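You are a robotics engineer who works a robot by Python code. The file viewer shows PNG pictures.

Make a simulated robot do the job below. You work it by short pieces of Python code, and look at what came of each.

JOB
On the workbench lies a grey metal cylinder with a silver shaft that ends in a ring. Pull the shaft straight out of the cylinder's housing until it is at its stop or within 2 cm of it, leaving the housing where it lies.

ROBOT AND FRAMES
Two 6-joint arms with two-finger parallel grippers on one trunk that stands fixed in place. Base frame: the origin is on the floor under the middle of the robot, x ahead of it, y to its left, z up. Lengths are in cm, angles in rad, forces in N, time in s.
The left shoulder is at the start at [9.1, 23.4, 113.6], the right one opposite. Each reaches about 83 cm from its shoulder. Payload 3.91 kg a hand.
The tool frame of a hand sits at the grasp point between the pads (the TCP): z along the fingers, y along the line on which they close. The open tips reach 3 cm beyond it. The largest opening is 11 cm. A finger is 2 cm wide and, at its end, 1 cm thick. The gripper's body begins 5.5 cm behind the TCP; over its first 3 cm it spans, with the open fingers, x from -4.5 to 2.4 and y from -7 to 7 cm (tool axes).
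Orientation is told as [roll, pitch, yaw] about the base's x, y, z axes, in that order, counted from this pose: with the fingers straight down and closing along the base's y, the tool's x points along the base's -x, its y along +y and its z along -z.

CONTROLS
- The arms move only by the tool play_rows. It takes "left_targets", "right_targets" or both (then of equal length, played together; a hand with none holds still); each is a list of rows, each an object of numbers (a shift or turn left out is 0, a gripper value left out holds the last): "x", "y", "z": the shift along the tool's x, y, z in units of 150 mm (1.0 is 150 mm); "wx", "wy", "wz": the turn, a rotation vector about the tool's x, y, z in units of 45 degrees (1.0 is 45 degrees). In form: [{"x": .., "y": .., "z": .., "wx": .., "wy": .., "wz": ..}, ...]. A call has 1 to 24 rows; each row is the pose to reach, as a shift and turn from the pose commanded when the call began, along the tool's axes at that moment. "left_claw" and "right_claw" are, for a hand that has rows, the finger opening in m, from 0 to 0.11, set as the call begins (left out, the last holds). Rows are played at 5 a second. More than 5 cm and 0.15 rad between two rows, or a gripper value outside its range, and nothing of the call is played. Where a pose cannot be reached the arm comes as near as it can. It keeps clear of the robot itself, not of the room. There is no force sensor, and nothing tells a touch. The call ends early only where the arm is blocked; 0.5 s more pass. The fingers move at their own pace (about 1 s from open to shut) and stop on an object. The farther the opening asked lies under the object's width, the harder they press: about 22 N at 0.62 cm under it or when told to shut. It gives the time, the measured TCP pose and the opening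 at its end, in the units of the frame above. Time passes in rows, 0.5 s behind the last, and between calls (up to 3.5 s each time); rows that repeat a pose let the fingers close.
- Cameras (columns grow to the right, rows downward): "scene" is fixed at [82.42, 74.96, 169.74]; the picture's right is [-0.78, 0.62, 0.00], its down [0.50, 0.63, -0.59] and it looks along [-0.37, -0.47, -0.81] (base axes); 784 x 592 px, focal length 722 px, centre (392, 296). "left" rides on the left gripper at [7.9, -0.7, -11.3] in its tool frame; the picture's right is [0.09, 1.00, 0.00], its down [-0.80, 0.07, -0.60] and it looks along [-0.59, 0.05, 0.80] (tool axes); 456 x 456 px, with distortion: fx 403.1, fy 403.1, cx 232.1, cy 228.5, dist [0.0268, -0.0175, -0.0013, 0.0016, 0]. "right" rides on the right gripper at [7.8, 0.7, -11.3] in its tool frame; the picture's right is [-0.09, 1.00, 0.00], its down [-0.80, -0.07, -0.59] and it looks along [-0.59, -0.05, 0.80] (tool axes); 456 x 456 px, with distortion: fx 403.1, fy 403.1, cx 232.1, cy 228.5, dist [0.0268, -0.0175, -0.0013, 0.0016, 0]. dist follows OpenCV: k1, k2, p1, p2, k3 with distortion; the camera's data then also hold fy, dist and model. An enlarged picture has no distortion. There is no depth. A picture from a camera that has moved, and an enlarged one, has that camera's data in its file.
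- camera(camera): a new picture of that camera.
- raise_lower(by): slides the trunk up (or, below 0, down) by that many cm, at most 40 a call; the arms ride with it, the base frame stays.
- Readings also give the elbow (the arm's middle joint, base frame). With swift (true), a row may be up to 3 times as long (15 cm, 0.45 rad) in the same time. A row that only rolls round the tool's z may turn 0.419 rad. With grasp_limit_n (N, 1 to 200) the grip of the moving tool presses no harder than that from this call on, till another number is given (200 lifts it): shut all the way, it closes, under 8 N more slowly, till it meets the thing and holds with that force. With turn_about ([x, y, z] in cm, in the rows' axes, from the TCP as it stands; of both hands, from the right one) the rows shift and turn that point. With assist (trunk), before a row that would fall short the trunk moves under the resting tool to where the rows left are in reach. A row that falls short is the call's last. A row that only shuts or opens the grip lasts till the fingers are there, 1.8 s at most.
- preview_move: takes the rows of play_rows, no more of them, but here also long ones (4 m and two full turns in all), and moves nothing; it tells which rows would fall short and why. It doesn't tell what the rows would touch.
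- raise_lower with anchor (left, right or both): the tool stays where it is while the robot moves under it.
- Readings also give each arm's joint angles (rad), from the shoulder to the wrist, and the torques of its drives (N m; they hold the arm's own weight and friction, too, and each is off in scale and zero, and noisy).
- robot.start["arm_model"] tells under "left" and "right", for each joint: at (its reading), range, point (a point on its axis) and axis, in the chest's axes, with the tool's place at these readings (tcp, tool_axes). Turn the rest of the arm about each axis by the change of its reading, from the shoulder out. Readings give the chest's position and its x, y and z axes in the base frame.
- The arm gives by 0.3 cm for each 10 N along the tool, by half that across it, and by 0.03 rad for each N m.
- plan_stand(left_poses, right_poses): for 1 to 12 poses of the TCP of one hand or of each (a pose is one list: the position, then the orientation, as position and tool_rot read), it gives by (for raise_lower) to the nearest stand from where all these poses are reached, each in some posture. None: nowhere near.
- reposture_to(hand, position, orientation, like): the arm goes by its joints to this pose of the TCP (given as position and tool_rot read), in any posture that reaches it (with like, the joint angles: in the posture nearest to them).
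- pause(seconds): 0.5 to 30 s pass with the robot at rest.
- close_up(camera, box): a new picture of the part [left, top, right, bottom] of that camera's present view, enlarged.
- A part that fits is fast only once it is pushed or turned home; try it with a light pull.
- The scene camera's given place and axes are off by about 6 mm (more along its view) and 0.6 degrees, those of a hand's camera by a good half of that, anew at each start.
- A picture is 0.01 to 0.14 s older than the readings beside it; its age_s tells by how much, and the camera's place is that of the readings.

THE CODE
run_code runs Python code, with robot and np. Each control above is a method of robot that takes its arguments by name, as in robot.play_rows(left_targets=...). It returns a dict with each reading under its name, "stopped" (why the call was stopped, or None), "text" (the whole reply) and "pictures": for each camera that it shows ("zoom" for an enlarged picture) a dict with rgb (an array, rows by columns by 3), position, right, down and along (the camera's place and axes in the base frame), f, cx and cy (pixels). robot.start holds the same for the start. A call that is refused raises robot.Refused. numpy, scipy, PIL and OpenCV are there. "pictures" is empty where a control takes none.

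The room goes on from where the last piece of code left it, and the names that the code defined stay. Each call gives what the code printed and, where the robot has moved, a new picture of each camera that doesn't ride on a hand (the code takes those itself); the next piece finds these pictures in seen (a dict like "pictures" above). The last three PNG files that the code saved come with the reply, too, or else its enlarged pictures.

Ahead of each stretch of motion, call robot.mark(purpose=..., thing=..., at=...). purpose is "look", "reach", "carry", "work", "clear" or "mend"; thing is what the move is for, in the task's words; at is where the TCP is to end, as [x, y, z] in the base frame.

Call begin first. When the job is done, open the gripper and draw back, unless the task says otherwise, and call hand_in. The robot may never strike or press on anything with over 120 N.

Request:
begin()

```text
The code runs in /workdir/runs/start0.
time: 0.0
left_position: [24.86, 35.51, 122.59]
left_tool_rot: [-0.002, 0.001, 0.0]
left_gripper_width: 11.01
left_joint angles: [0.684, 2.281, 0.0, 2.161, -0.614, 1.772, -2.527]
left_joint torques: [1.14, 7.65, 0.2, -4.34, -0.02, 0.0, 0.0]
left_elbow: [0.83, 50.49, 134.49]
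right_position: [59.19, 10.84, 120.39]
right_tool_rot: [-0.003, 0.003, 0.0]
right_gripper_width: 10.98
right_joint angles: [2.075, -0.175, 0.0, 0.127, 0.482, -2.012, 0.63]
right_joint torques: [18.46, 6.64, -0.23, 7.83, -0.06, -0.37, -0.38]
right_elbow: [36.7, -4.71, 128.85]
trunk travel left (down, up): [-62.8, 31.2]
chest position: [0.32, 0.35, 113.12]
chest axes: [[1.0, 0.0002, -0.0032], [-0.0002, 1.0, -0.0025], [0.0032, 0.0025, 1.0]]
at 0 s; pictures: scene
```

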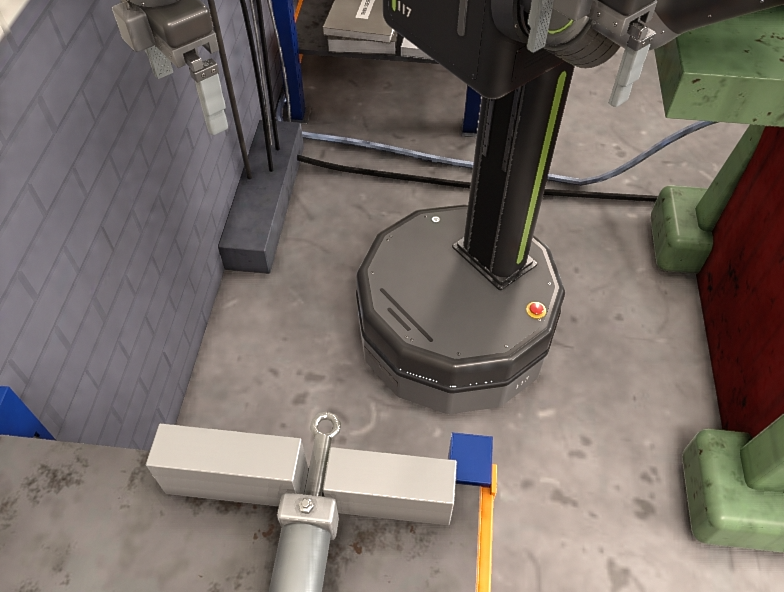

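```python
from PIL import Image
import json
print({k:v for k,v in robot.start.items() if k not in('pictures',)})
for k,v in robot.start['pictures'].items(): print(k,{a:b for a,b in v.items() if a!='rgb'})
z=robot.close_up(camera='scene',box=[220,395,440,592])
Image.fromarray(z['pictures']['zoom']['rgb']).save('z.png')
print({a:b for a,b in z['pictures']['zoom'].items() if a!='rgb'})
for c in('left','right'):
    r=robot.camera(camera=c); p=r['pictures'][c]
    Image.fromarray(p['rgb']).save(c+'.png'); print({a:b for a,b in p.items() if a!='rgb'})
```

```text
{'stopped': None, 'text': 'time: 0.0\nleft_position: [24.86, 35.51, 122.59]\nleft_tool_rot: [-0.002, 0.001, 0.0]\nleft_gripper_width: 11.01\nleft_joint angles: [0.684, 2.281, 0.0, 2.161, -0.614, 1.772, -2.527]\nleft_joint torques: [1.14, 7.65, 0.2, -4.34, -0.02, 0.0, 0.0]\nleft_elbow: [0.83, 50.49, 134.49]\nright_position: [59.19, 10.84, 120.39]\nright_tool_rot: [-0.003, 0.003, 0.0]\nright_gripper_width: 10.98\nright_joint angles: [2.075, -0.175, 0.0, 0.127, 0.482, -2.012, 0.63]\nright_joint torques: [18.46, 6.64, -0.23, 7.83, -0.06, -0.37, -0.38]\nright_elbow: [36.7, -4.71, 128.85]\ntrunk travel left (down, up): [-62.8, 31.2]\nchest position: [0.32, 0.35, 113.12]\nchest axes: [[1.0, 0.0002, -0.0032], [-0.0002, 1.0, -0.0025], [0.0032, 0.0025, 1.0]]', 'time': 0.0, 'left_position': [24.86, 35.51, 122.59], 'left_tool_rot': [-0.002, 0.001, 0.0], 'left_gripper_width': 11.01, 'left_joint angles': [0.684, 2.281, 0.0, 2.161, -0.614, 1.772, -2.527], 'left_joint torques': [1.14, 7.65, 0.2, -4.34, -0.02, 0.0, 0.0], 'left_elbow': [0.83, 50.49, 134.49], 'right_position': [59.19, 10.84, 120.39], 'right_tool_rot': [-0.003, 0.003, 0.0], 'right_gripper_width': 10.98, 'right_joint angles': [2.075, -0.175, 0.0, 0.127, 0.482, -2.012, 0.63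], 'right_joint torques': [18.46, 6.64, -0.23, 7.83, -0.06, -0.37, -0.38], 'right_elbow': [36.7, -4.71, 128.85], 'trunk travel left (down, up)': [-62.8, 31.2], 'chest position': [0.32, 0.35, 113.12], 'chest axes': [[1.0, 0.0002, -0.0032], [-0.0002, 1.0, -0.0025], [0.0032, 0.0025, 1.0]], 'arm_model': {'left': {'at': [0.68347, 2.28167, 0.0, 2.16019, -0.61436, 1.77116, -2.52741], 'range': [[-1.15192, 2.96706], [-0.40143, 2.56563], [0.0, 0.0], [0.03491, 2.51327], [-2.86234, 2.86234], [-2.00713, 2.00713], [-3.00197, 3.00197]], 'point': [[7.63, 16.21, 0.08], [8.73, 23.12, 0.48], [5.76, 31.32, 6.33], [0.38, 50.14, 21.2], [8.19, 46.02, 24.67], [23.97, 34.87, 28.63], [24.0, 34.89, 23.13]], 'axis': [[0.0008, -0.9683, -0.2499], [0.7734, -0.1578, 0.614], [0.0, 0.0, 0.0], [0.5674, 0.6041, -0.5595], [-0.8, 0.5654, -0.2009], [0.5761, 0.8174, 0.0063], [-0.0053, -0.004, 1.0]], 'slides': [False, False, False, False, False, False, False], 'tcp': [24.07, 34.94, 9.63], 'tool_axes': [[-1.0, -0.0002, -0.0053], [-0.0002, 1.0, 0.004], [0.0053, 0.004, -1.0]]}, 'right': {'at': [2.0752, -0.17488, 0.0, 0.12706, 0.48189, -2.01236, 0.62954], 'range': [[-1.15192, 2.96706], [-0.40143, 2.56563], [0.0, 0.0], [0.03491, 2.51327], [-2.86234, 2.86234], [-2.00713, 2.00713], [-3.00197, 3.00197]], 'point': [[7.63, -16.79, 0.0], [9.14, -23.16, 2.48], [17.51, -17.83, 5.93], [36.05, -4.97, 15.67], [43.98, -0.34, 18.09], [58.35, 10.12, 26.64], [58.37, 10.14, 21.14]], 'axis': [[-0.0008, -0.9695, 0.2449], [0.486, -0.2144, -0.8472], [0.0, 0.0, 0.0], [0.3595, -0.8346, 0.4174], [0.7286, 0.5305, 0.4332], [0.5888, -0.8083, -0.0003], [0.005, 0.0041, -1.0]], 'slides': [False, False, False, False, False, False, False], 'tcp': [58.44, 10.2, 7.64], 'tool_axes': [[-1.0, 0.0001, -0.005], [0.0, 1.0, 0.0041], [0.005, 0.0041, -1.0]]}}}
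scene {'position': array([ 82.42,  74.96, 169.74]), 'right': array([-0.784 ,  0.6207,  0.    ]), 'down': array([ 0.4997,  0.6311, -0.5933]), 'along': array([-0.3683, -0.4651, -0.805 ]), 'f': 722.3, 'cx': 392.0, 'cy': 296.0, 'age_s': 0.115}
right {'position': array([ 51.47,  11.47, 131.76]), 'right': array([ 8.760e-02,  9.961e-01, -4.000e-04]), 'down': array([ 0.802 , -0.0703,  0.5932]), 'along': array([ 0.5909, -0.0523, -0.8051]), 'f': 403.1, 'cx': 232.1, 'cy': 228.5, 'fy': 403.1, 'dist': array([ 0.0268, -0.0175, -0.0013,  0.0016,  0.    ]), 'model': 'radial', 'age_s': 0.126}
left {'position': array([ 17.03,  34.87, 134.05]), 'right': array([-0.0889,  0.9961, -0.002 ]), 'down': array([0.8017, 0.0727, 0.5933]), 'along': array([ 0.5911,  0.0511, -0.805 ]), 'f': 403.1, 'cx': 232.1, 'cy': 228.5, 'fy': 403.1, 'dist': array([ 0.0268, -0.0175, -0.0013,  0.0016,  0.    ]), 'model': 'radial', 'age_s': 0.142}
{'position': array([ 82.42,  74.96, 169.74]), 'right': array([-0.784 ,  0.6207,  0.    ]), 'down': array([ 0.4997,  0.6311, -0.5933]), 'along': array([-0.3683, -0.4651, -0.805 ]), 'f': 2170.5, 'cx': 578.3, 'cy': -297.5, 'age_s': 0.115}
{'position': array([ 17.03,  34.87, 134.05]), 'right': array([-0.0889,  0.9961, -0.002 ]), 'down': array([0.8017, 0.0727, 0.5933]), 'along': array([ 0.5911,  0.0511, -0.805 ]), 'f': 403.1, 'cx': 232.1, 'cy': 228.5, 'fy': 403.1, 'dist': array([ 0.0268, -0.0175, -0.0013,  0.0016,  0.    ]), 'model': 'radial', 'age_s': 0.142}
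{'position': array([ 51.47,  11.47, 131.76]), 'right': array([ 8.760e-02,  9.961e-01, -4.000e-04]), 'down': array([ 0.802 , -0.0703,  0.5932]), 'along': array([ 0.5909, -0.0523, -0.8051]), 'f': 403.1, 'cx': 232.1, 'cy': 228.5, 'fy': 403.1, 'dist': array([ 0.0268, -0.0175, -0.0013,  0.0016,  0.    ]), 'model': 'radial', 'age_s': 0.126}
at 0 s; pictures: z.png, left.png, right.png
```

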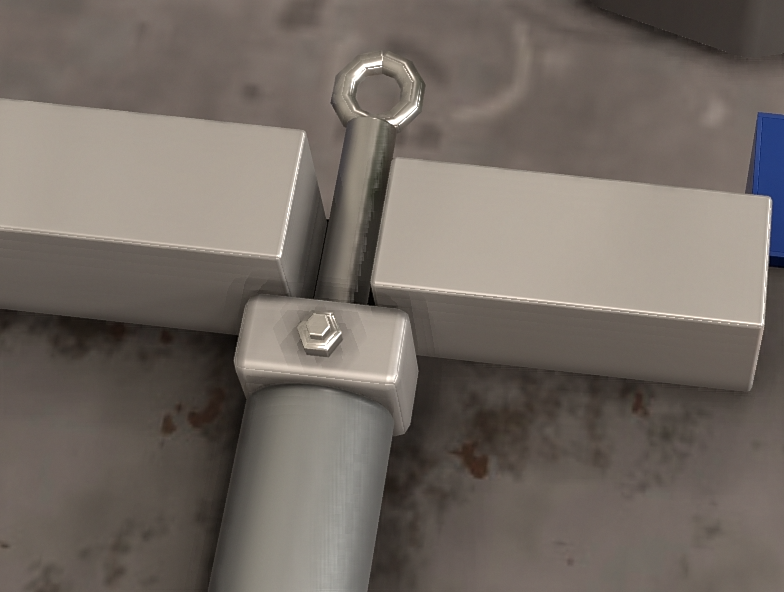

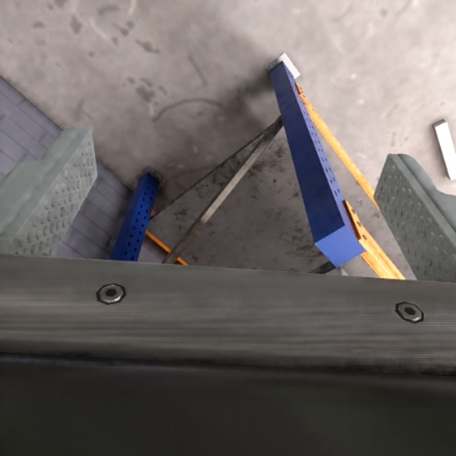

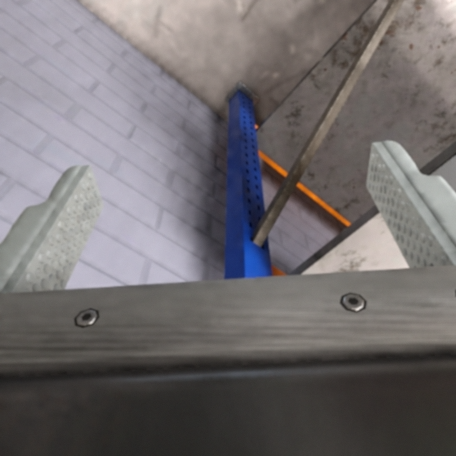

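```python
Z={}
def cu(name,cam,box):
    z=robot.close_up(camera=cam,box=box)['pictures']['zoom']; Z[name]=z
    Image.fromarray(z['rgb']).save(name+'.png'); print(name,z['rgb'].shape,{a:b for a,b in z.items() if a!='rgb'})
    return z
cu('s_post','scene',[400,410,540,540])
cu('l_post','left',[290,180,410,300])
cu('r_blk','right',[270,150,456,300])
```

```text
s_post (592, 784, 3) {'position': array([ 82.42,  74.96, 169.74]), 'right': array([-0.784 ,  0.6207,  0.    ]), 'down': array([ 0.4997,  0.6311, -0.5933]), 'along': array([-0.3683, -0.4651, -0.805 ]), 'f': 3289.1, 'cx': 36.8, 'cy': -519.1, 'age_s': 0.115}
l_post (456, 456, 3) {'position': array([ 17.03,  34.87, 134.05]), 'right': array([-0.0889,  0.9961, -0.002 ]), 'down': array([0.8017, 0.0727, 0.5933]), 'along': array([ 0.5911,  0.0511, -0.805 ]), 'f': 1533.9, 'cx': -218.4, 'cy': 184.1, 'age_s': 0.142}
r_blk (456, 456, 3) {'position': array([ 51.47,  11.47, 131.76]), 'right': array([ 8.760e-02,  9.961e-01, -4.000e-04]), 'down': array([ 0.802 , -0.0703,  0.5932]), 'along': array([ 0.5909, -0.0523, -0.8051]), 'f': 998.7, 'cx': -93.8, 'cy': 236.4, 'age_s': 0.126}
at 0 s; pictures: s_post.png, l_post.png, r_blk.png
```

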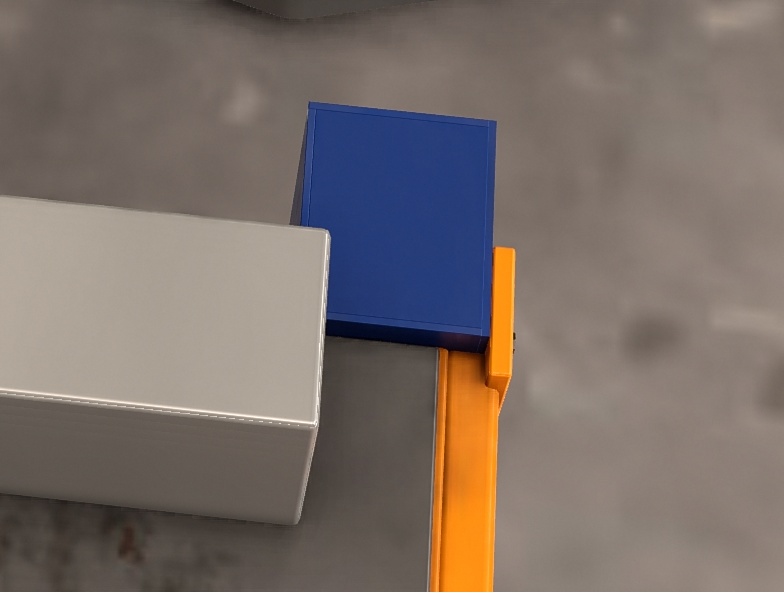

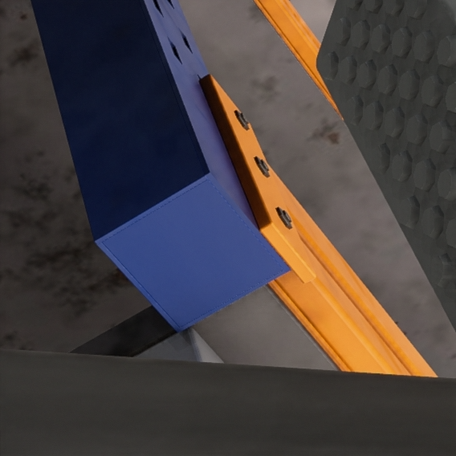

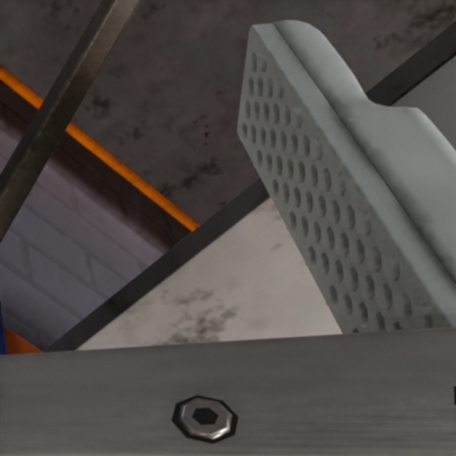

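```python
def ray(p,u,v):
    d=np.array(p['along'])+np.array(p['right'])*(u-p['cx'])/p['f']+np.array(p['down'])*(v-p['cy'])/p.get('fy',p['f'])
    return np.array(p['position'],float),d/np.linalg.norm(d)
def tri(*rs):
    A=np.zeros((3,3));b=np.zeros(3)
    for o,d in rs:
        M=np.eye(3)-np.outer(d,d);A+=M;b+=M@o
    x=np.linalg.solve(A,b)
    return x.round(2),[round(float(np.linalg.norm(np.cross(x-o,d))),2) for o,d in rs]
def onz(p,u,v,z):
    o,d=ray(p,u,v);return (o+d*(z-o[2])/d[2]).round(2)
for a,b in[((309,102),(96,241)),((497,121),(210,173)),((489,335),(292,268))]:
    print(tri(ray(Z['s_post'],*a),ray(Z['l_post'],*b)))
z0=z['pictures']['zoom'] if 'pictures' in z else None
Z['z0']=z0
cu('s_ring','scene',[290,400,370,500])
cu('s_left','scene',[130,400,340,560])
cu('s_right','scene',[290,420,510,592])
```

```text
(array([52.23, 49.38, 88.67]), [0.52, 0.52])
(array([48.66, 52.88, 88.71]), [0.47, 0.47])
(array([52.86, 57.14, 88.64]), [0.51, 0.51])
s_ring (592, 784, 3) {'position': array([ 82.42,  74.96, 169.74]), 'right': array([-0.784 ,  0.6207,  0.    ]), 'down': array([ 0.4997,  0.6311, -0.5933]), 'along': array([-0.3683, -0.4651, -0.805 ]), 'f': 4275.8, 'cx': 759.0, 'cy': -615.7, 'age_s': 0.115}
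s_left (592, 784, 3) {'position': array([ 82.42,  74.96, 169.74]), 'right': array([-0.784 ,  0.6207,  0.    ]), 'down': array([ 0.4997,  0.6311, -0.5933]), 'along': array([-0.3683, -0.4651, -0.805 ]), 'f': 2672.4, 'cx': 972.9, 'cy': -384.8, 'age_s': 0.115}
s_right (592, 784, 3) {'position': array([ 82.42,  74.96, 169.74]), 'right': array([-0.784 ,  0.6207,  0.    ]), 'down': array([ 0.4997,  0.6311, -0.5933]), 'along': array([-0.3683, -0.4651, -0.805 ]), 'f': 2485.9, 'cx': 364.5, 'cy': -426.8, 'age_s': 0.115}
at 0 s; pictures: s_ring.png, s_left.png, s_right.png
```

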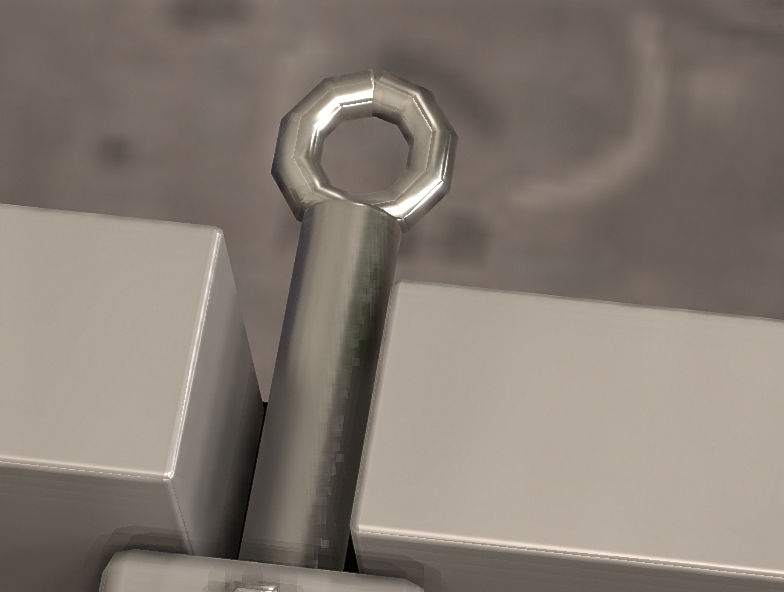

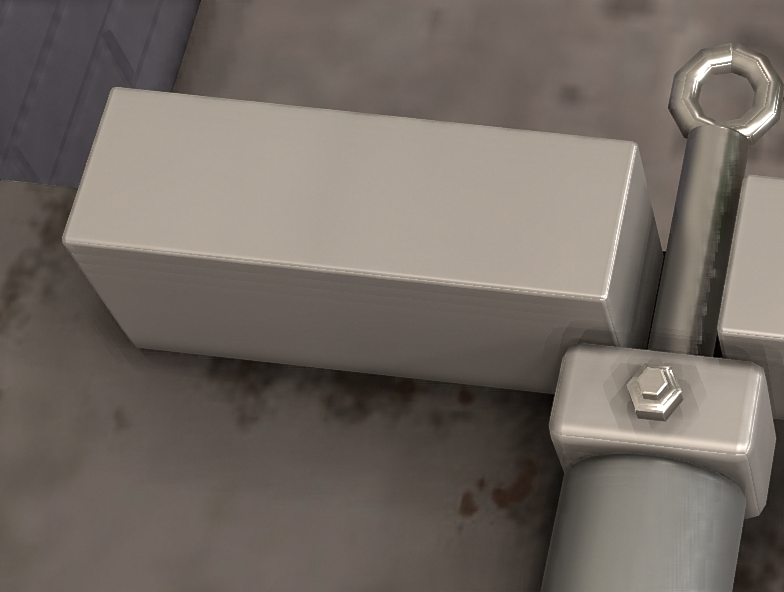

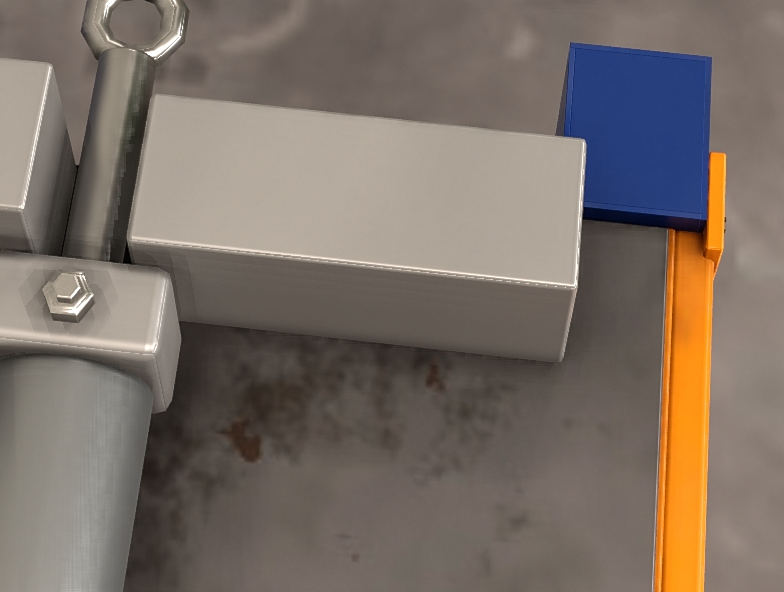

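```python
from scipy.optimize import minimize_scalar
def vert(p,known,kz,other):
    a=onz(p,*known,kz)
    r=minimize_scalar(lambda z:np.linalg.norm(onz2(p,*other,z)[:2]-a[:2]),bounds=(60,130),method='bounded')
    return a,round(r.x,2),round(r.fun,2)
def onz2(p,u,v,z):
    o,d=ray(p,u,v);return (o+d*(z-o[2])/d[2])
print('post base',vert(Z['s_post'],(489,335),88.67,(487,352)))
zb=87.0
print('left',vert(Z['s_left'],(136,347),zb,(63,241)))
print('right',vert(Z['s_right'],(562,361),zb,(577,286)))
for nm,zz,pts in [('s_left',95,[(113,87),(637,143),(606,299),(63,241)]),('s_right',93,[(154,95),(586,139),(577,286),(131,242)])]:
    P=np.array([onz(Z[nm],*q,zz) for q in pts]);print(P)
    for i in range(4):
        d=P[(i+1)%4]-P[i];print(np.linalg.norm(d).round(2),np.degrees(np.arctan2(d[1],d[0])).round(1))
for zz in(89,90,91,92):
    a=onz(Z['s_ring'],365,151,zz);b=onz(Z['s_ring'],293,560,zz);c=onz(Z['s_ring'],350,230,zz)
    d=c-b
    print(zz,a,b,c,np.degrees(np.arctan2(d[1],d[0])).round(1))
```

```text
post base (array([53.14, 56.71, 88.67]), np.float64(87.57), np.float64(0.07))
left (array([83.62, 33.34, 87.  ]), np.float64(95.43), np.float64(0.03))
right (array([59.74, 56.98, 87.  ]), np.float64(93.96), np.float64(0.03))
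[[80.14 29.5  95.  ]
 [68.56 41.04 95.  ]
 [72.05 44.59 95.  ]
 [83.66 33.1  95.  ]]
16.35 135.1
4.98 45.5
16.33 -44.7
5.03 -134.4
[[66.15 43.16 93.  ]
 [55.94 53.23 93.  ]
 [59.44 56.77 93.  ]
 [69.67 46.83 93.  ]]
14.34 135.4
4.98 45.3
14.26 -44.2
5.09 -133.8
89 [64.13 38.71 89.  ] [70.29 45.   89.  ] [65.4  39.98 89.  ] -134.2
90 [64.36 39.16 90.  ] [70.44 45.37 90.  ] [65.61 40.41 90.  ] -134.2
91 [64.58 39.61 91.  ] [70.59 45.74 91.  ] [65.82 40.84 91.  ] -134.2
92 [64.81 40.06 92.  ] [70.74 46.12 92.  ] [66.03 41.28 92.  ] -134.2
at 0 s; pictures: none, as the robot has not moved
```

```python
from scipy.spatial.transform import Rotation as Rot
R0=np.diag([-1.,1,-1])
def Rof(rpy): return Rot.from_euler('xyz',rpy).as_matrix()@R0
cmd={'p':np.array(robot.start['left_position'],float),'R':Rof(robot.start['left_tool_rot'])}
def rows_for(poses):
    out=[]
    for p,R in poses:
        d=cmd['R'].T@(np.array(p)-cmd['p'])/15.
        w=Rot.from_matrix(cmd['R'].T@R).as_rotvec()/(np.pi/4)
        out.append(dict(x=float(d[0]),y=float(d[1]),z=float(d[2]),wx=float(w[0]),wy=float(w[1]),wz=float(w[2])))
    return out
def line(p1,R1,n,ease=True):
    p0,Ra=cmd['p'],cmd['R'];w=Rot.from_matrix(Ra.T@R1).as_rotvec();out=[]
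    for i in range(1,n+1):
        s=i/n
        if ease:s=0.5-0.5*np.cos(np.pi*s)
        out.append((p0+(np.array(p1)-p0)*s,Ra@Rot.from_rotvec(w*s).as_matrix()))
    return out
def play(poses,**kw):
    r=robot.play_rows(left_targets=rows_for(poses),**kw)
    cmd['p'],cmd['R']=np.array(poses[-1][0],float),poses[-1][1]
    print(r['text']);print('stopped',r['stopped'],'cmd',cmd['p'].round(2))
    return r
yaw=np.radians(45.4);Rg=Rof([0,0,yaw]);u=Rg[:,0];print(u)
ring=np.array([64.4,39.2,90.2]);g=ring-u*2.7+[0,0,1.4]
pre=g+u*2+[0,0,11]
ps=line(pre,Rg,16)+[(g,Rg)]+[(g+u*s,Rg) for s in(5,10,15,20,25,30,35)]
print(robot.preview_move(left_targets=rows_for(ps))['text'])
print(robot.plan_stand(left_poses=[list(g)+[0,0,yaw],list(g+u*25)+[0,0,yaw]])['text'])
```

```text
[-0.70215305 -0.71202605  0.        ]
left hand would fall short: row 6, 7, 8, 9, 10, 11, 12, 13, 14, 15, 16, 17, 18, 19, 20, 21, 22, 23, 24 (row 6: joint 2 at its end (1 is at the shoulder); short by 0.5 cm and 0.017 rad; the last pose is in reach with the trunk moved by 30.0 cm; with assist the robot looks for a place from which the rows are in reach)
by: None
at 0 s; pictures: scene
```

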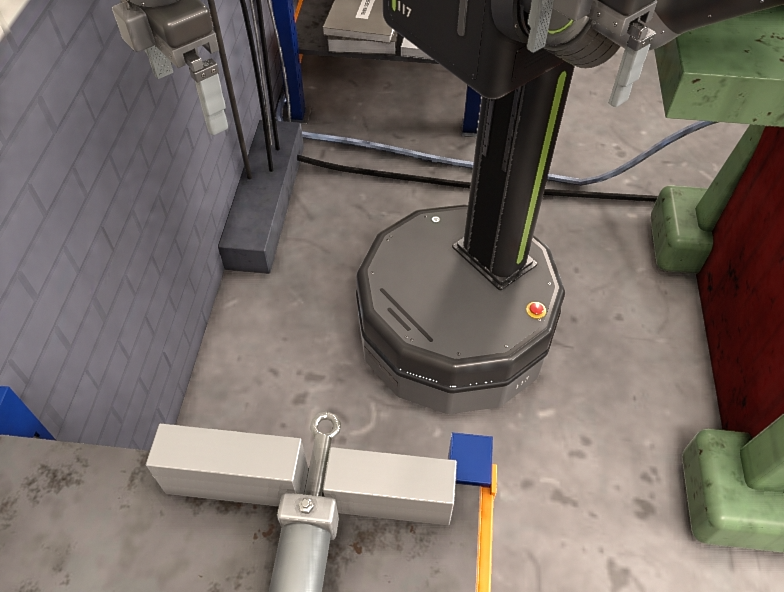

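```python
from scipy.optimize import least_squares
AM=robot.start['arm_model']
Cp=np.array(robot.start['chest position']);CA=np.array(robot.start['chest axes']).T
def fk(q,h='left',dz=0,full=False):
    m=AM[h];R=np.eye(3);t=np.zeros(3);pts=[]
    for i in range(7):
        pt=np.array(m['point'][i]);pts.append(R@pt+t)
        if i==2:continue
        a=np.array(m['axis'][i]);a/=np.linalg.norm(a)
        Ri=Rot.from_rotvec(a*(q[i]-m['at'][i])).as_matrix()
        t=t+R@(pt-Ri@pt);R=R@Ri
    p=R@np.array(m['tcp'])+t;Rt=R@np.array(m['tool_axes']).T
    off=Cp+[0,0,dz]
    if full:return CA@p+off,CA@Rt,[CA@x+off for x in pts]
    return CA@p+off,CA@Rt
print(fk(AM['left']['at']))
idx=[0,1,3,4,5,6]
def ik(p,R,q0,h='left',dz=0):
    rg=np.array(AM[h]['range'])[idx]
    def f(x):
        q=np.zeros(7);q[idx]=x;pp,RR=fk(q,h,dz)
        return np.r_[pp-p,20*Rot.from_matrix(R.T@RR).as_rotvec()]
    x0=np.clip(np.array(q0)[idx],rg[:,0]+1e-4,rg[:,1]-1e-4)
    s=least_squares(f,x0,bounds=(rg[:,0],rg[:,1]),max_nfev=60)
    q=np.zeros(7);q[idx]=s.x;return q,np.linalg.norm(s.fun)
rng=np.random.default_rng(0)
def allik(p,R,h='left',dz=0,n=14):
    rg=np.array(AM[h]['range']);S=[];best=1e9
    for k in range(n):
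        q,e=ik(p,R,rng.uniform(rg[:,0],rg[:,1]) if k else AM[h]['at'],h,dz);best=min(best,e)
        if e<0.05 and not any(np.abs(q-s).max()<0.05 for s in S):S.append(q)
    return S,best
for dz in(-20,0,15,30):
    for s in(0,25):
        S,b=allik(g+u*s,Rg,dz=dz)
        print(dz,s,round(b,2),[list(map(float,x.round(2))) for x in S])
```

```text
(array([ 24.413828,  35.318889, 122.585626]), array([[-1.00001692e+00, -3.87200000e-04,  2.09920000e-03],
       [-4.13250000e-04,  1.00000996e+00,  1.50106000e-03],
       [-2.09950000e-03,  1.50064000e-03, -1.00002696e+00]]))
-20 0 1.92 []
-20 25 11.11 []
0 0 0.0 [[1.02, 0.55, 0.0, 0.88, -2.71, 1.96, -2.46], [1.02, 0.55, 0.0, 0.88, 0.43, -1.96, 0.68]]
0 25 8.66 []
15 0 0.0 [[0.93, 0.46, 0.0, 0.6, -2.77, 1.58, -2.53], [0.93, 0.46, 0.0, 0.6, 0.37, -1.58, 0.61]]
15 25 2.59 []
30 0 3.23 []
30 25 0.0 [[0.28, 0.05, 0.0, 1.39, 0.06, -1.66, 0.85]]
at 0 s; pictures: none, as the robot has not moved
```

```python
def Rt(th): return Rof([0,-np.radians(th),yaw])
print(Rt(30).round(2))
RG=np.array(AM['left']['range'])
def marg(q): return np.minimum(q-RG[:,0],RG[:,1]-q)[idx].min()
import time
t0=time.time()
for th in(0,15,30,45):
    for dz in(0,8,16,22,28):
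        S,b=allik(g,Rt(th),dz=dz,n=6)
        for q in S:
            if q[5]>0: continue
            qq=q;res=[]
            for s in range(0,36,5):
                qq,e=ik(g+u*s,Rt(th),qq,dz=dz);res.append(round(float(marg(qq)),2) if e<0.05 else None)
            print(th,dz,q.round(2),res)
        if not S:print(th,dz,'none',round(b,2))
    print(time.time()-t0)
```

```text
[[-0.61 -0.71  0.35]
 [-0.62  0.7   0.36]
 [-0.5   0.   -0.87]]
0 0 [ 1.02  0.55  0.    0.88  0.43 -1.96  0.68] [0.05, None, None, None, None, None, None, None]
0 8 [ 0.94  0.51  0.    0.79  0.4  -1.78  0.66] [0.22, 0.07, None, None, None, None, None, None]
0 16 [ 0.93  0.46  0.    0.55  0.37 -1.54  0.6 ] [0.47, 0.27, 0.15, 0.05, None, None, None, None]
0 22 none 0.46
0 28 none 2.47
4.432368993759155
15 0 [ 0.89  0.52  0.    1.18  0.28 -1.9   0.73] [0.1, None, None, None, None, None, None, None]
15 8 [ 0.8   0.47  0.    1.1   0.24 -1.73  0.73] [0.28, 0.15, 0.03, None, None, None, None, None]
15 16 none 1.17
15 22 [ 0.75  0.38  0.    0.74  0.17 -1.32  0.71] [0.69, 0.54, 0.43, 0.34, 0.28, 0.25, 0.19, 0.0]
15 28 [ 0.86  0.34  0.    0.3   0.16 -0.99  0.67] [0.26, 0.69, 0.62, 0.54, 0.46, 0.34, 0.21, 0.05]
10.001773357391357
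30 0 [ 0.78  0.47  0.    1.39  0.07 -1.8   0.74] [0.21, 0.08, None, None, None, None, None, None]
30 8 [ 0.68  0.41  0.    1.3   0.02 -1.62  0.76] [0.39, 0.27, 0.17, 0.09, 0.05, 0.08, None, None]
30 16 none 4.21
30 22 [ 0.61  0.32  0.    0.96 -0.07 -1.21  0.82] [0.72, 0.66, 0.58, 0.48, 0.35, 0.21, 0.03, None]
30 28 [ 0.65  0.29  0.    0.69 -0.11 -0.98  0.87] [0.65, 0.63, 0.55, 0.46, 0.35, 0.23, 0.08, None]
14.56828236579895
45 0 [ 0.68  0.4   0.    1.52 -0.17 -1.65  0.74] [0.36, 0.25, 0.16, 0.12, 0.13, 0.03, None, None]
45 8 none 0.65
45 16 [ 0.52  0.29  0.    1.24 -0.3  -1.23  0.87] [0.69, 0.61, 0.51, 0.39, 0.23, 0.05, None, None]
45 22 [ 0.52  0.26  0.    1.06 -0.36 -1.05  0.96] [0.66, 0.58, 0.49, 0.38, 0.25, 0.09, None, None]
45 28 [ 0.56  0.23  0.    0.78 -0.46 -0.84  1.09] [0.63, 0.56, 0.48, 0.38, 0.27, 0.14, 0.0, None]
19.410329580307007
at 0 s; pictures: none, as the robot has not moved
```

```python
FL=np.diag([-1.,-1,1])
def Rt2(th): return Rt(th)@FL
def flips(q):
    out=[]
    for a in(0,np.pi,-np.pi):
        qq=q.copy()
        if a: qq[4]+=a;qq[5]*=-1;qq[6]+=np.pi
        qq[6]=(qq[6]+np.pi)%(2*np.pi)-np.pi
        if marg(qq)>-0.01:out.append(qq)
    return out
t0=time.time()
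for th in(45,60,75,90):
    for dz in(-10,0,10,20,28):
        q,e=ik(ring,Rt2(th),[0.5,0.3,0,1.4,-0.4,-1.2,-2.2],dz=dz)
        if e>0.05: print(th,dz,'none',round(e,2));continue
        qq=q;res=[]
        for s in range(0,31,5):
            qq,e=ik(ring+u*s,Rt2(th),qq,dz=dz);res.append(round(float(marg(qq)),2) if e<0.05 else None)
        print(th,dz,q.round(2),res,qq.round(2))
print(time.time()-t0)
```

```text
45 -10 [ 0.79  0.43  0.    1.67 -0.16 -1.9  -2.46] [0.11, None, None, None, None, None, None] [ 0.58 -0.4   0.    2.34 -1.06 -2.01 -3.  ]
45 0 [ 0.62  0.35  0.    1.61 -0.22 -1.67 -2.4 ] [0.33, 0.24, 0.17, 0.16, 0.14, None, None] [ 0.34 -0.4   0.    2.29 -0.88 -1.93 -2.87]
45 10 [ 0.5   0.28  0.    1.46 -0.3  -1.42 -2.32] [0.59, 0.51, 0.46, 0.31, 0.13, None, None] [ 0.07 -0.4   0.    2.12 -0.74 -1.56 -2.68]
45 20 [ 0.46  0.22  0.    1.19 -0.39 -1.13 -2.2 ] [0.62, 0.54, 0.43, 0.31, 0.16, None, None] [-0.09 -0.4   0.    1.85 -0.8  -1.16 -2.45]
45 28 [ 0.49  0.19  0.    0.86 -0.51 -0.87 -2.03] [0.59, 0.52, 0.43, 0.32, 0.21, 0.08, None] [-0.13 -0.4   0.    1.56 -1.02 -0.93 -2.14]
60 -10 [ 0.69  0.34  0.    1.76 -0.4  -1.68 -2.49] [0.33, 0.25, 0.21, 0.2, 0.03, None, None] [ 0.59 -0.4   0.    2.36 -1.07 -1.96 -3.  ]
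60 0 [ 0.52  0.26  0.    1.66 -0.49 -1.44 -2.38] [0.56, 0.5, 0.4, 0.22, None, None, None] [ 0.22 -0.4   0.    2.33 -0.82 -1.64 -2.89]
60 10 [ 0.42  0.2   0.    1.47 -0.59 -1.19 -2.23] [0.6, 0.5, 0.37, 0.21, 0.02, None, None] [-0.07 -0.4   0.    2.11 -0.76 -1.16 -2.67]
60 20 [ 0.4   0.16  0.    1.17 -0.75 -0.94 -1.99] [0.56, 0.47, 0.36, 0.24, 0.1, None, None] [-0.19 -0.4   0.    1.73 -1.12 -0.76 -2.17]
60 28 [ 0.46  0.14  0.    0.78 -1.   -0.74 -1.64] [0.54, 0.46, 0.37, 0.27, 0.17, 0.05, None] [-0.15 -0.4   0.    1.4  -1.55 -0.75 -1.65]
75 -10 [ 0.58  0.27  0.    1.79 -0.64 -1.4  -2.46] [0.54, 0.46, 0.35, 0.16, None, None, None] [ 0.43 -0.4   0.    2.42 -0.95 -1.62 -3.  ]
75 0 [ 0.44  0.19  0.    1.65 -0.77 -1.17 -2.28] [0.59, 0.47, 0.32, 0.13, None, None, None] [-0.04 -0.4   0.    2.33 -0.7  -1.06 -2.9 ]
75 10 [ 0.36  0.14  0.    1.41 -0.94 -0.97 -2.01] [0.54, 0.44, 0.31, 0.16, None, None, None] [-0.25 -0.4   0.    1.92 -1.31 -0.49 -2.14]
75 20 [ 0.38  0.11  0.    1.05 -1.23 -0.81 -1.61] [0.52, 0.43, 0.33, 0.21, 0.09, None, None] [-0.2  -0.4   0.    1.47 -2.04 -0.7  -1.32]
75 28 [ 0.52  0.1   0.    0.5  -1.62 -0.77 -1.04] [0.47, 0.43, 0.35, 0.26, 0.16, 0.06, None] [-0.13 -0.4   0.    1.18 -2.1  -0.88 -1.14]
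90 -10 [ 0.5   0.21  0.    1.75 -0.91 -1.11 -2.31] [0.61, 0.48, 0.32, 0.1, None, None, None] [ 0.01 -0.4   0.    2.41 -0.74 -0.76 -3.  ]
90 0 [ 0.38  0.15  0.    1.57 -1.12 -0.94 -2.02] [0.55, 0.44, 0.29, 0.11, None, None, None] [-0.24 -0.4   0.    2.03 -1.93 -0.33 -1.68]
90 10 [ 0.34  0.11  0.    1.28 -1.41 -0.84 -1.62] [0.52, 0.42, 0.3, 0.17, 0.01, None, None] [-0.23 -0.4   0.    1.6  -2.48 -0.71 -1.06]
90 20 [ 0.42  0.1   0.    0.81 -1.77 -0.87 -1.1 ] [0.5, 0.42, 0.33, 0.23, 0.12, 0.01, None] [-0.15 -0.4   0.    1.26 -2.44 -0.98 -0.97]
90 28 none 1.72
6.717942714691162
at 0 s; pictures: none, as the robot has not moved
```

```python
def rpy(R): return Rot.from_matrix(R@R0.T).as_euler('xyz')
q0=np.array(AM['left']['at'])
for th,dz in((55,0),(55,15)):
    R=Rt2(th);pre=ring-R[:,2]*11+[0,0,3]
    q,e=ik(pre,R,[0.5,0.3,0,1.4,-0.4,-1.2,-2.2],dz=dz);print(th,dz,pre.round(1),rpy(R).round(3),q.round(2),e)
    for s in np.linspace(0,1,9):
        p,RR,pts=fk(q0+(q-q0)*s,dz=dz,full=True);print('  ',p.round(1),RR[:,2].round(2),'elbow',pts[3].round(1),'wrist',pts[5].round(1))
    qq=q
    for s in(0,10,15,20,22,24):
        qq,e=ik(ring+u*s,R,qq,dz=dz);p,RR,pts=fk(qq,dz=dz,full=True);print('  pull',s,round(e,2),qq.round(2),'elbow',pts[3].round(1),'wrist',pts[5].round(1))
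for th in(45,55):
  for L in(15,20,23,26):
    R=Rt2(th);pre=ring-R[:,2]*11+[0,0,3]
    print(th,L,robot.plan_stand(left_poses=[[float(a) for a in list(p)+list(rpy(R))] for p in(pre,ring,ring+u*L/2,ring+u*L)])['text'])
```

```text
55 0 [58.1 32.8 99.5] [ 0.     0.96  -2.349] [ 0.64  0.15  0.    2.   -0.57 -1.89 -2.62] 3.858627460277477e-11
   [ 24.4  35.3 122.6] [ 0.  0. -1.] elbow [  0.8  50.5 134.2] wrist [ 24.4  35.3 141.6]
   [ 33.1  29.  122.7] [ 0.27 -0.49 -0.83] elbow [  6.4  55.1 128.3] wrist [ 27.9  38.4 138.4]
   [ 39.5  24.4 127.6] [ 0.41 -0.84 -0.36] elbow [ 12.2  57.5 121.4] wrist [ 31.7  40.4 134.4]
   [ 44.6  24.6 134. ] [ 0.47 -0.85  0.22] elbow [ 17.8  57.4 114. ] wrist [ 35.6  40.8 129.8]
   [ 49.5  29.8 137.6] [ 0.54 -0.53  0.66] elbow [ 22.8  55.  106.6] wrist [ 39.3  39.7 125. ]
   [ 54.5  36.9 135. ] [ 0.64 -0.01  0.77] elbow [26.9 50.3 99.6] wrist [ 42.5  37.1 120.3]
   [ 58.9  41.7 125.8] [0.73 0.45 0.51] elbow [29.8 43.7 93.7] wrist [ 44.9  33.1 116.1]
   [ 60.6  40.6 112.4] [ 0.74  0.67 -0.02] elbow [31.2 35.6 89.3] wrist [ 46.5  27.8 112.7]
   [58.1 32.8 99.5] [ 0.58  0.58 -0.57] elbow [31.3 26.7 86.6] wrist [ 47.1  21.7 110.4]
  pull 0 0.0 [ 0.55  0.29  0.    1.65 -0.4  -1.53 -2.4 ] elbow [29. 32. 86.] wrist [ 53.5  28.1 101.1]
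  pull 10 0.0 [ 0.43  0.04  0.    1.94 -0.64 -1.63 -2.53] elbow [24.7 24.  82.1] wrist [ 46.5  21.  101.1]
  pull 15 0.0 [ 0.36 -0.14  0.    2.05 -0.8  -1.6  -2.63] elbow [21.7 17.9 81.2] wrist [ 42.9  17.4 101.1]
  pull 20 0.0 [ 0.26 -0.38  0.    2.14 -0.98 -1.48 -2.73] elbow [17.7 10.3 82.1] wrist [ 39.4  13.9 101.1]
  pull 22 1.29 [ 0.26 -0.4   0.    2.17 -0.97 -1.51 -2.77] elbow [17.4  9.5 82.3] wrist [ 38.7  13.8 101.6]
  pull 24 2.92 [ 0.26 -0.4   0.    2.2  -0.94 -1.56 -2.8 ] elbow [17.5  9.5 82.4] wrist [ 38.   14.1 102.3]
55 15 [58.1 32.8 99.5] [ 0.     0.96  -2.349] [ 0.35  0.04  0.    1.83 -0.64 -1.47 -2.43] 3.174488044755464e-14
   [ 24.4  35.3 137.6] [ 0.  0. -1.] elbow [  0.8  50.5 149.2] wrist [ 24.4  35.3 156.6]
   [ 33.2  30.1 136.7] [ 0.22 -0.48 -0.85] elbow [  6.8  55.3 143. ] wrist [ 28.9  39.2 152.9]
   [ 40.5  26.3 139.4] [ 0.37 -0.82 -0.44] elbow [ 12.5  57.7 135.4] wrist [ 33.6  41.9 147.7]
   [ 47.2  26.5 143. ] [ 0.48 -0.87  0.08] elbow [ 17.4  57.5 126.8] wrist [ 38.   43.  141.4]
   [ 53.6  30.8 143.8] [ 0.62 -0.61  0.5 ] elbow [ 21.1  54.7 118.1] wrist [ 41.8  42.3 134.3]
   [ 59.3  37.  139. ] [ 0.76 -0.14  0.63] elbow [ 23.4  49.5 109.9] wrist [ 44.8  39.7 127.1]
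   [ 62.9  41.2 128.1] [0.85 0.32 0.41] elbow [ 24.2  42.3 103.1] wrist [ 46.7  35.2 120.2]
   [ 62.8  40.2 113.4] [ 0.81  0.59 -0.06] elbow [23.7 33.7 98.3] wrist [ 47.4  29.1 114.5]
   [58.1 32.8 99.5] [ 0.58  0.58 -0.57] elbow [22.1 24.2 95.9] wrist [ 47.1  21.7 110.4]
  pull 0 0.0 [ 0.42  0.2   0.    1.35 -0.54 -1.13 -2.19] elbow [24.6 29.4 97.6] wrist [ 53.5  28.1 101.1]
  pull 10 0.0 [ 0.24 -0.02  0.    1.64 -0.73 -1.21 -2.27] elbow [18.2 22.7 94.5] wrist [ 46.5  21.  101.1]
  pull 15 0.0 [ 0.14 -0.16  0.    1.74 -0.84 -1.19 -2.32] elbow [14.7 18.  94.2] wrist [ 42.9  17.4 101.1]
  pull 20 0.0 [ 0.03 -0.32  0.    1.83 -0.98 -1.12 -2.36] elbow [11.  12.4 95. ] wrist [ 39.4  13.9 101.1]
  pull 22 0.0 [-0.01 -0.4   0.    1.85 -1.04 -1.07 -2.38] elbow [ 9.5 10.  95.9] wrist [ 38.   12.4 101.1]
  pull 24 1.71 [-0.03 -0.4   0.    1.87 -0.99 -1.07 -2.41] elbow [ 9.   9.9 95.9] wrist [ 37.4  12.8 101.2]
45 15 by: 10.0
45 20 by: None
45 23 by: None
45 26 by: None
55 15 by: 0.0
55 20 by: None
55 23 by: None
55 26 by: None
at 0 s; pictures: scene
```

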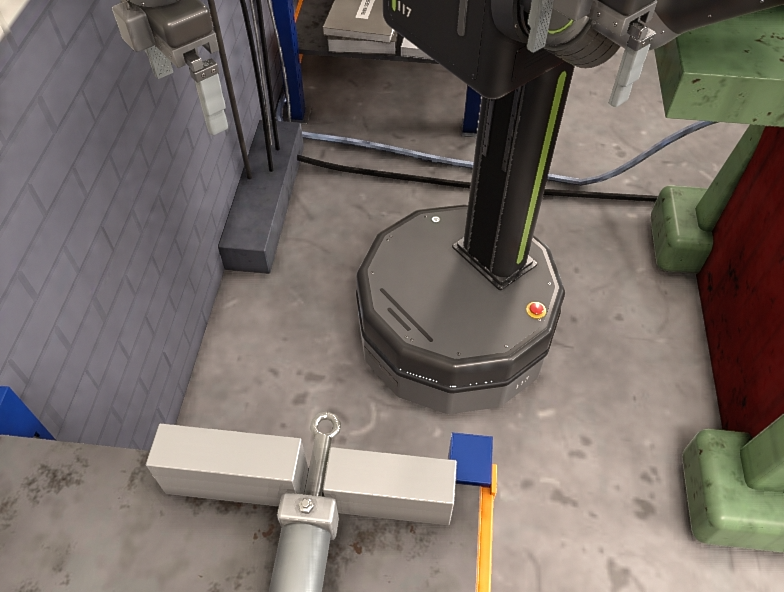

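```python
def ps_(poses): return robot.plan_stand(left_poses=[[float(a) for a in list(p)+list(rpy(R))] for p,R in poses])['text']
for th in(0,10,20,30,40,50,60):
    R=Rt2(th)
    print(th,[(L,ps_([(ring+u*s,R) for s in(0,L/2,L)])) for L in(15,18,20,22,25,28)])
```

```text
0 [(15, 'by: None'), (18, 'by: None'), (20, 'by: None'), (22, 'by: None'), (25, 'by: None'), (28, 'by: None')]
10 [(15, 'by: 20.0'), (18, 'by: 20.0'), (20, 'by: 20.0'), (22, 'by: 20.0'), (25, 'by: 20.0'), (28, 'by: 20.0')]
20 [(15, 'by: 10.0'), (18, 'by: 10.0'), (20, 'by: 10.0'), (22, 'by: 20.0'), (25, 'by: 20.0'), (28, 'by: None')]
30 [(15, 'by: 10.0'), (18, 'by: 10.0'), (20, 'by: 10.0'), (22, 'by: 20.0'), (25, 'by: None'), (28, 'by: None')]
40 [(15, 'by: 0.0'), (18, 'by: 0.0'), (20, 'by: 0.0'), (22, 'by: None'), (25, 'by: None'), (28, 'by: None')]
50 [(15, 'by: 0.0'), (18, 'by: -10.0'), (20, 'by: -10.0'), (22, 'by: None'), (25, 'by: None'), (28, 'by: None')]
60 [(15, 'by: 0.0'), (18, 'by: None'), (20, 'by: None'), (22, 'by: None'), (25, 'by: None'), (28, 'by: None')]
at 0 s; pictures: scene
```

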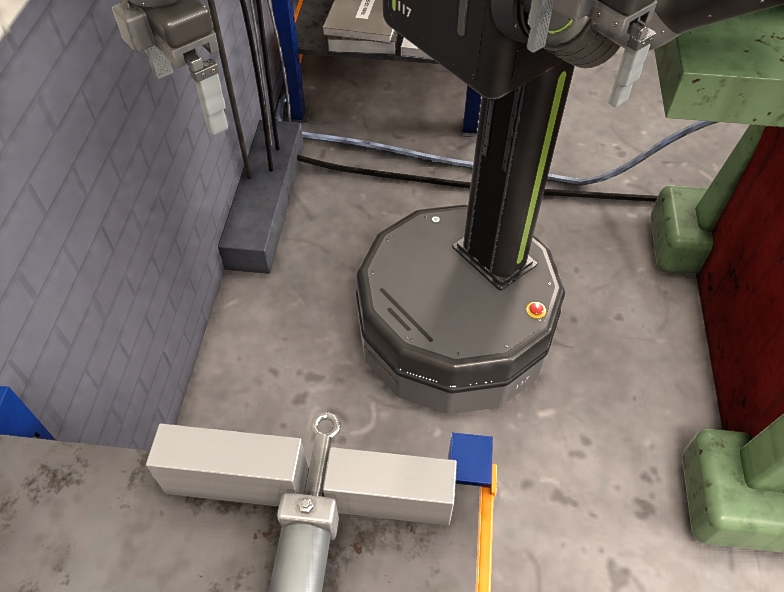

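```python
DZ=20
Rv=Rt2(68);pv=np.array([60.8,35.5,108.5])
q,e=ik(pv,Rv,[0.5,0.3,0,1.4,-0.4,-1.2,-2.2],dz=DZ);print(q.round(2),e)
for s in np.linspace(0,1,9):
    p,RR,pts=fk(q0+(q-q0)*s,dz=DZ,full=True);print('  ',p.round(1),RR[:,2].round(2))
assert e<0.05
robot.mark(purpose='reach',thing='ring of the shaft',at=[64.4,39.2,90.5])
r=robot.raise_lower(by=DZ);print(r['text'])
r=robot.reposture_to(hand='left',position=[float(a) for a in pv],orientation=[float(a) for a in rpy(Rv)],like=[float(a) for a in q]);print(r['text'],r['stopped'])
cmd['p'],cmd['R']=pv.copy(),Rv.copy()
def snap(name,cam='left'):
    p=robot.camera(camera=cam)['pictures'][cam];Z[name]=p;Image.fromarray(p['rgb']).save(name+'.png');return p
snap('v1');cu('v1z','left',[0,0,456,456]);
```

```text
[ 0.38  0.09  0.    1.78 -0.75 -1.3  -2.38] 3.6018716762870484e-11
   [ 24.4  35.3 142.6] [ 0.  0. -1.]
   [ 33.1  30.6 141.8] [ 0.23 -0.45 -0.86]
   [ 40.6  27.  144.1] [ 0.37 -0.79 -0.48]
   [ 47.2  26.8 147.5] [ 0.49 -0.87  0.02]
   [ 53.5  30.5 148.7] [ 0.61 -0.66  0.45]
   [ 59.1  36.2 145.1] [ 0.74 -0.23  0.63]
   [ 63.1  40.7 135.8] [0.83 0.23 0.51]
   [ 64.   41.  122.4] [0.82 0.56 0.12]
   [ 60.8  35.5 108.5] [ 0.65  0.66 -0.37]
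time: 2.9
left_position: [24.99, 35.53, 142.45]
left_tool_rot: [-0.002, 0.001, 0.002]
left_gripper_width: 11.01
left_joint angles: [0.681, 2.292, 0.0, 2.154, -0.607, 1.772, -2.536]
left_joint torques: [0.68, 7.72, 0.3, -4.59, -0.07, -0.05, -0.05]
left_elbow: [0.65, 50.41, 154.28]
right_position: [59.29, 10.82, 140.32]
right_tool_rot: [-0.002, 0.001, 0.0]
right_gripper_width: 10.98
right_joint angles: [2.08, -0.173, 0.0, 0.124, 0.483, -2.012, 0.628]
right_joint torques: [18.39, 6.82, 1.21, 7.48, 0.04, -0.48, -0.34]
right_elbow: [36.18, -4.66, 148.79]
trunk travel left (down, up): [-82.8, 11.2]
chest position: [0.31, 0.38, 133.03]
chest axes: [[1.0, 0.0, -0.0032], [0.0, 1.0, -0.0025], [0.0032, 0.0025, 1.0]]
Traceback (most recent call last):
  File "code11", line 10, in <module>
    r=robot.reposture_to(hand='left',position=[float(a) for a in pv],orientation=[float(a) for a in rpy(Rv)],like=[float(a) for a in q]);print(r['text'],r['stopped'])
Refused: it found no way there; nothing moved
at 3 s; pictures: scene
```

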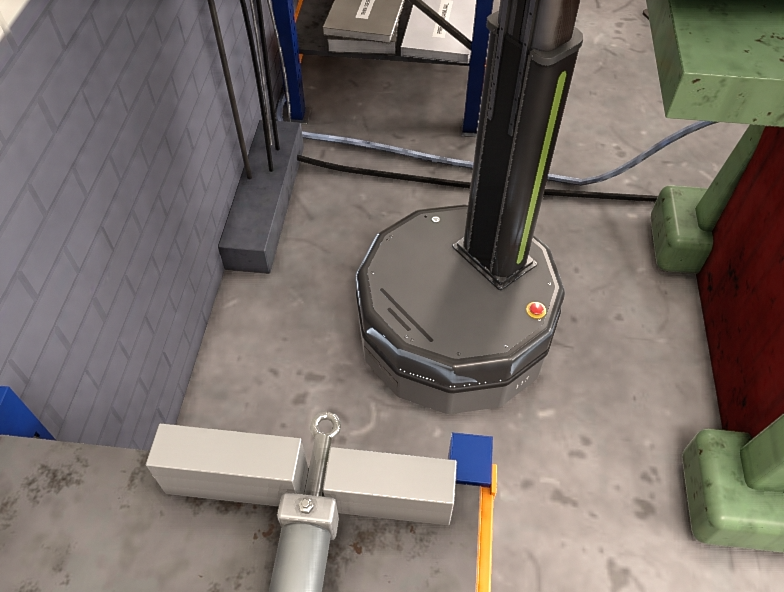

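```python
q0=np.array(r['left_joint angles']);qr=np.array(r['right_joint angles'])
cmd['p'],cmd['R']=np.array(r['left_position']),Rof(r['left_tool_rot'])
pr,Rr,ptr=fk(qr,'right',DZ,True)
RP=np.array([pr+Rr@np.array(a) for a in[(0,5.5,3),(0,7,-7),(7.8,0,-11.3),(0,0,-13),(0,0,-19)]]+[ptr[3]*(1-s)+ptr[5]*s for s in(0,.3,.6)])
def evalpath(q):
    P=[];dm=1e9
    for s in np.linspace(0,1,17):
        p,RR=fk(q0+(q-q0)*s,dz=DZ);P.append(p)
        LP=np.array([p+RR@np.array(a) for a in[(0,5.5,3),(0,-5.5,3),(0,7,-7),(0,-7,-7),(7.9,0,-11.3)]])
        dm=min(dm,np.linalg.norm(LP[:,None]-RP[None],axis=2).min())
    P=np.array(P);d=P[-1]-P[0];t=np.clip((P-P[0])@d/(d@d),0,1)
    return np.linalg.norm(P-P[0]-t[:,None]*d,axis=1).max().round(1),round(dm,1),np.linalg.norm(np.diff(P,axis=0),axis=1).sum().round(0),P[:,2].max().round(0)
print(evalpath(q))
for th in(35,50,68,80,90):
  for a,h in((3,12),(5,18),(12,18),(5,26),(12,26),(5,33)):
    p=ring+u*a+[0,0,h]
    qq,e=ik(p,Rt2(th),[0.5,0.3,0,1.4,-0.4,-1.2,-2.2],dz=DZ)
    if e<0.05:print(th,a,h,qq.round(2),evalpath(qq))
```

```text
(np.float64(25.6), np.float64(9.9), np.float64(83.0), np.float64(149.0))
35 3 12 [ 0.54  0.3   0.    1.55 -0.15 -1.66 -2.36] (np.float64(33.3), np.float64(12.8), np.float64(106.0), np.float64(156.0))
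35 5 18 [ 0.59  0.31  0.    1.7  -0.15 -1.86 -2.39] (np.float64(32.3), np.float64(12.6), np.float64(102.0), np.float64(158.0))
35 12 18 [ 0.51  0.14  0.    1.9  -0.33 -1.97 -2.46] (np.float64(30.3), np.float64(10.6), np.float64(97.0), np.float64(155.0))
50 3 12 [ 0.44  0.2   0.    1.61 -0.43 -1.44 -2.34] (np.float64(30.2), np.float64(11.4), np.float64(97.0), np.float64(152.0))
50 5 18 [ 0.49  0.2   0.    1.77 -0.43 -1.63 -2.43] (np.float64(29.2), np.float64(10.5), np.float64(93.0), np.float64(154.0))
50 12 18 [ 0.4   0.    0.    1.95 -0.62 -1.68 -2.54] (np.float64(27.2), np.float64(8.6), np.float64(88.0), np.float64(151.0))
50 5 26 [ 0.63  0.27  0.    1.85 -0.38 -1.84 -2.5 ] (np.float64(29.3), np.float64(12.0), np.float64(92.0), np.float64(158.0))
50 12 26 [ 0.57  0.07  0.    2.04 -0.6  -1.92 -2.63] (np.float64(27.6), np.float64(10.0), np.float64(87.0), np.float64(156.0))
50 5 33 [ 0.78  0.33  0.    1.87 -0.33 -2.01 -2.55] (np.float64(29.9), np.float64(13.7), np.float64(92.0), np.float64(162.0))
68 3 12 [ 0.34  0.11  0.    1.59 -0.78 -1.14 -2.22] (np.float64(26.8), np.float64(12.3), np.float64(88.0), np.float64(147.0))
68 5 18 [ 0.38  0.09  0.    1.77 -0.75 -1.29 -2.37] (np.float64(25.6), np.float64(10.0), np.float64(83.0), np.float64(149.0))
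68 12 18 [ 0.26 -0.13  0.    1.94 -0.92 -1.26 -2.48] (np.float64(23.6), np.float64(9.0), np.float64(76.0), np.float64(145.0))
68 5 26 [ 0.5   0.15  0.    1.89 -0.68 -1.5  -2.51] (np.float64(25.6), np.float64(9.2), np.float64(81.0), np.float64(153.0))
68 12 26 [ 0.42 -0.09  0.    2.06 -0.88 -1.48 -2.65] (np.float64(23.7), np.float64(6.9), np.float64(75.0), np.float64(150.0))
68 5 33 [ 0.65  0.21  0.    1.95 -0.63 -1.67 -2.61] (np.float64(26.0), np.float64(10.6), np.float64(81.0), np.float64(157.0))
80 3 12 [ 0.3   0.07  0.    1.52 -1.08 -0.95 -2.01] (np.float64(25.3), np.float64(12.3), np.float64(83.0), np.float64(144.0))
80 5 18 [ 0.31  0.05  0.    1.73 -0.99 -1.06 -2.23] (np.float64(23.6), np.float64(11.4), np.float64(77.0), np.float64(145.0))
80 12 18 [ 0.19 -0.17  0.    1.88 -1.15 -1.01 -2.31] (np.float64(21.5), np.float64(8.1), np.float64(70.0), np.float64(143.0))
80 5 26 [ 0.42  0.09  0.    1.87 -0.87 -1.24 -2.43] (np.float64(23.2), np.float64(8.4), np.float64(74.0), np.float64(149.0))
80 12 26 [ 0.32 -0.16  0.    2.03 -1.04 -1.18 -2.56] (np.float64(21.2), np.float64(7.5), np.float64(68.0), np.float64(146.0))
80 5 33 [ 0.56  0.14  0.    1.95 -0.8  -1.41 -2.57] (np.float64(23.4), np.float64(8.5), np.float64(74.0), np.float64(154.0))
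90 3 12 [ 0.28  0.06  0.    1.43 -1.38 -0.86 -1.75] (np.float64(24.6), np.float64(12.6), np.float64(81.0), np.float64(143.0))
90 5 18 [ 0.28  0.03  0.    1.66 -1.25 -0.92 -2.02] (np.float64(22.3), np.float64(11.1), np.float64(73.0), np.float64(143.0))
90 12 18 [ 0.15 -0.17  0.    1.81 -1.4  -0.85 -2.08] (np.float64(20.2), np.float64(9.8), np.float64(67.0), np.float64(143.0))
90 5 26 [ 0.37  0.06  0.    1.83 -1.07 -1.04 -2.29] (np.float64(21.4), np.float64(9.9), np.float64(69.0), np.float64(146.0))
90 12 26 [ 0.25 -0.18  0.    1.98 -1.22 -0.96 -2.4 ] (np.float64(19.3), np.float64(6.5), np.float64(63.0), np.float64(143.0))
90 5 33 [ 0.49  0.1   0.    1.93 -0.95 -1.19 -2.48] (np.float64(21.3), np.float64(7.6), np.float64(68.0), np.float64(151.0))
at 3 s; pictures: none, as the robot has not moved
```

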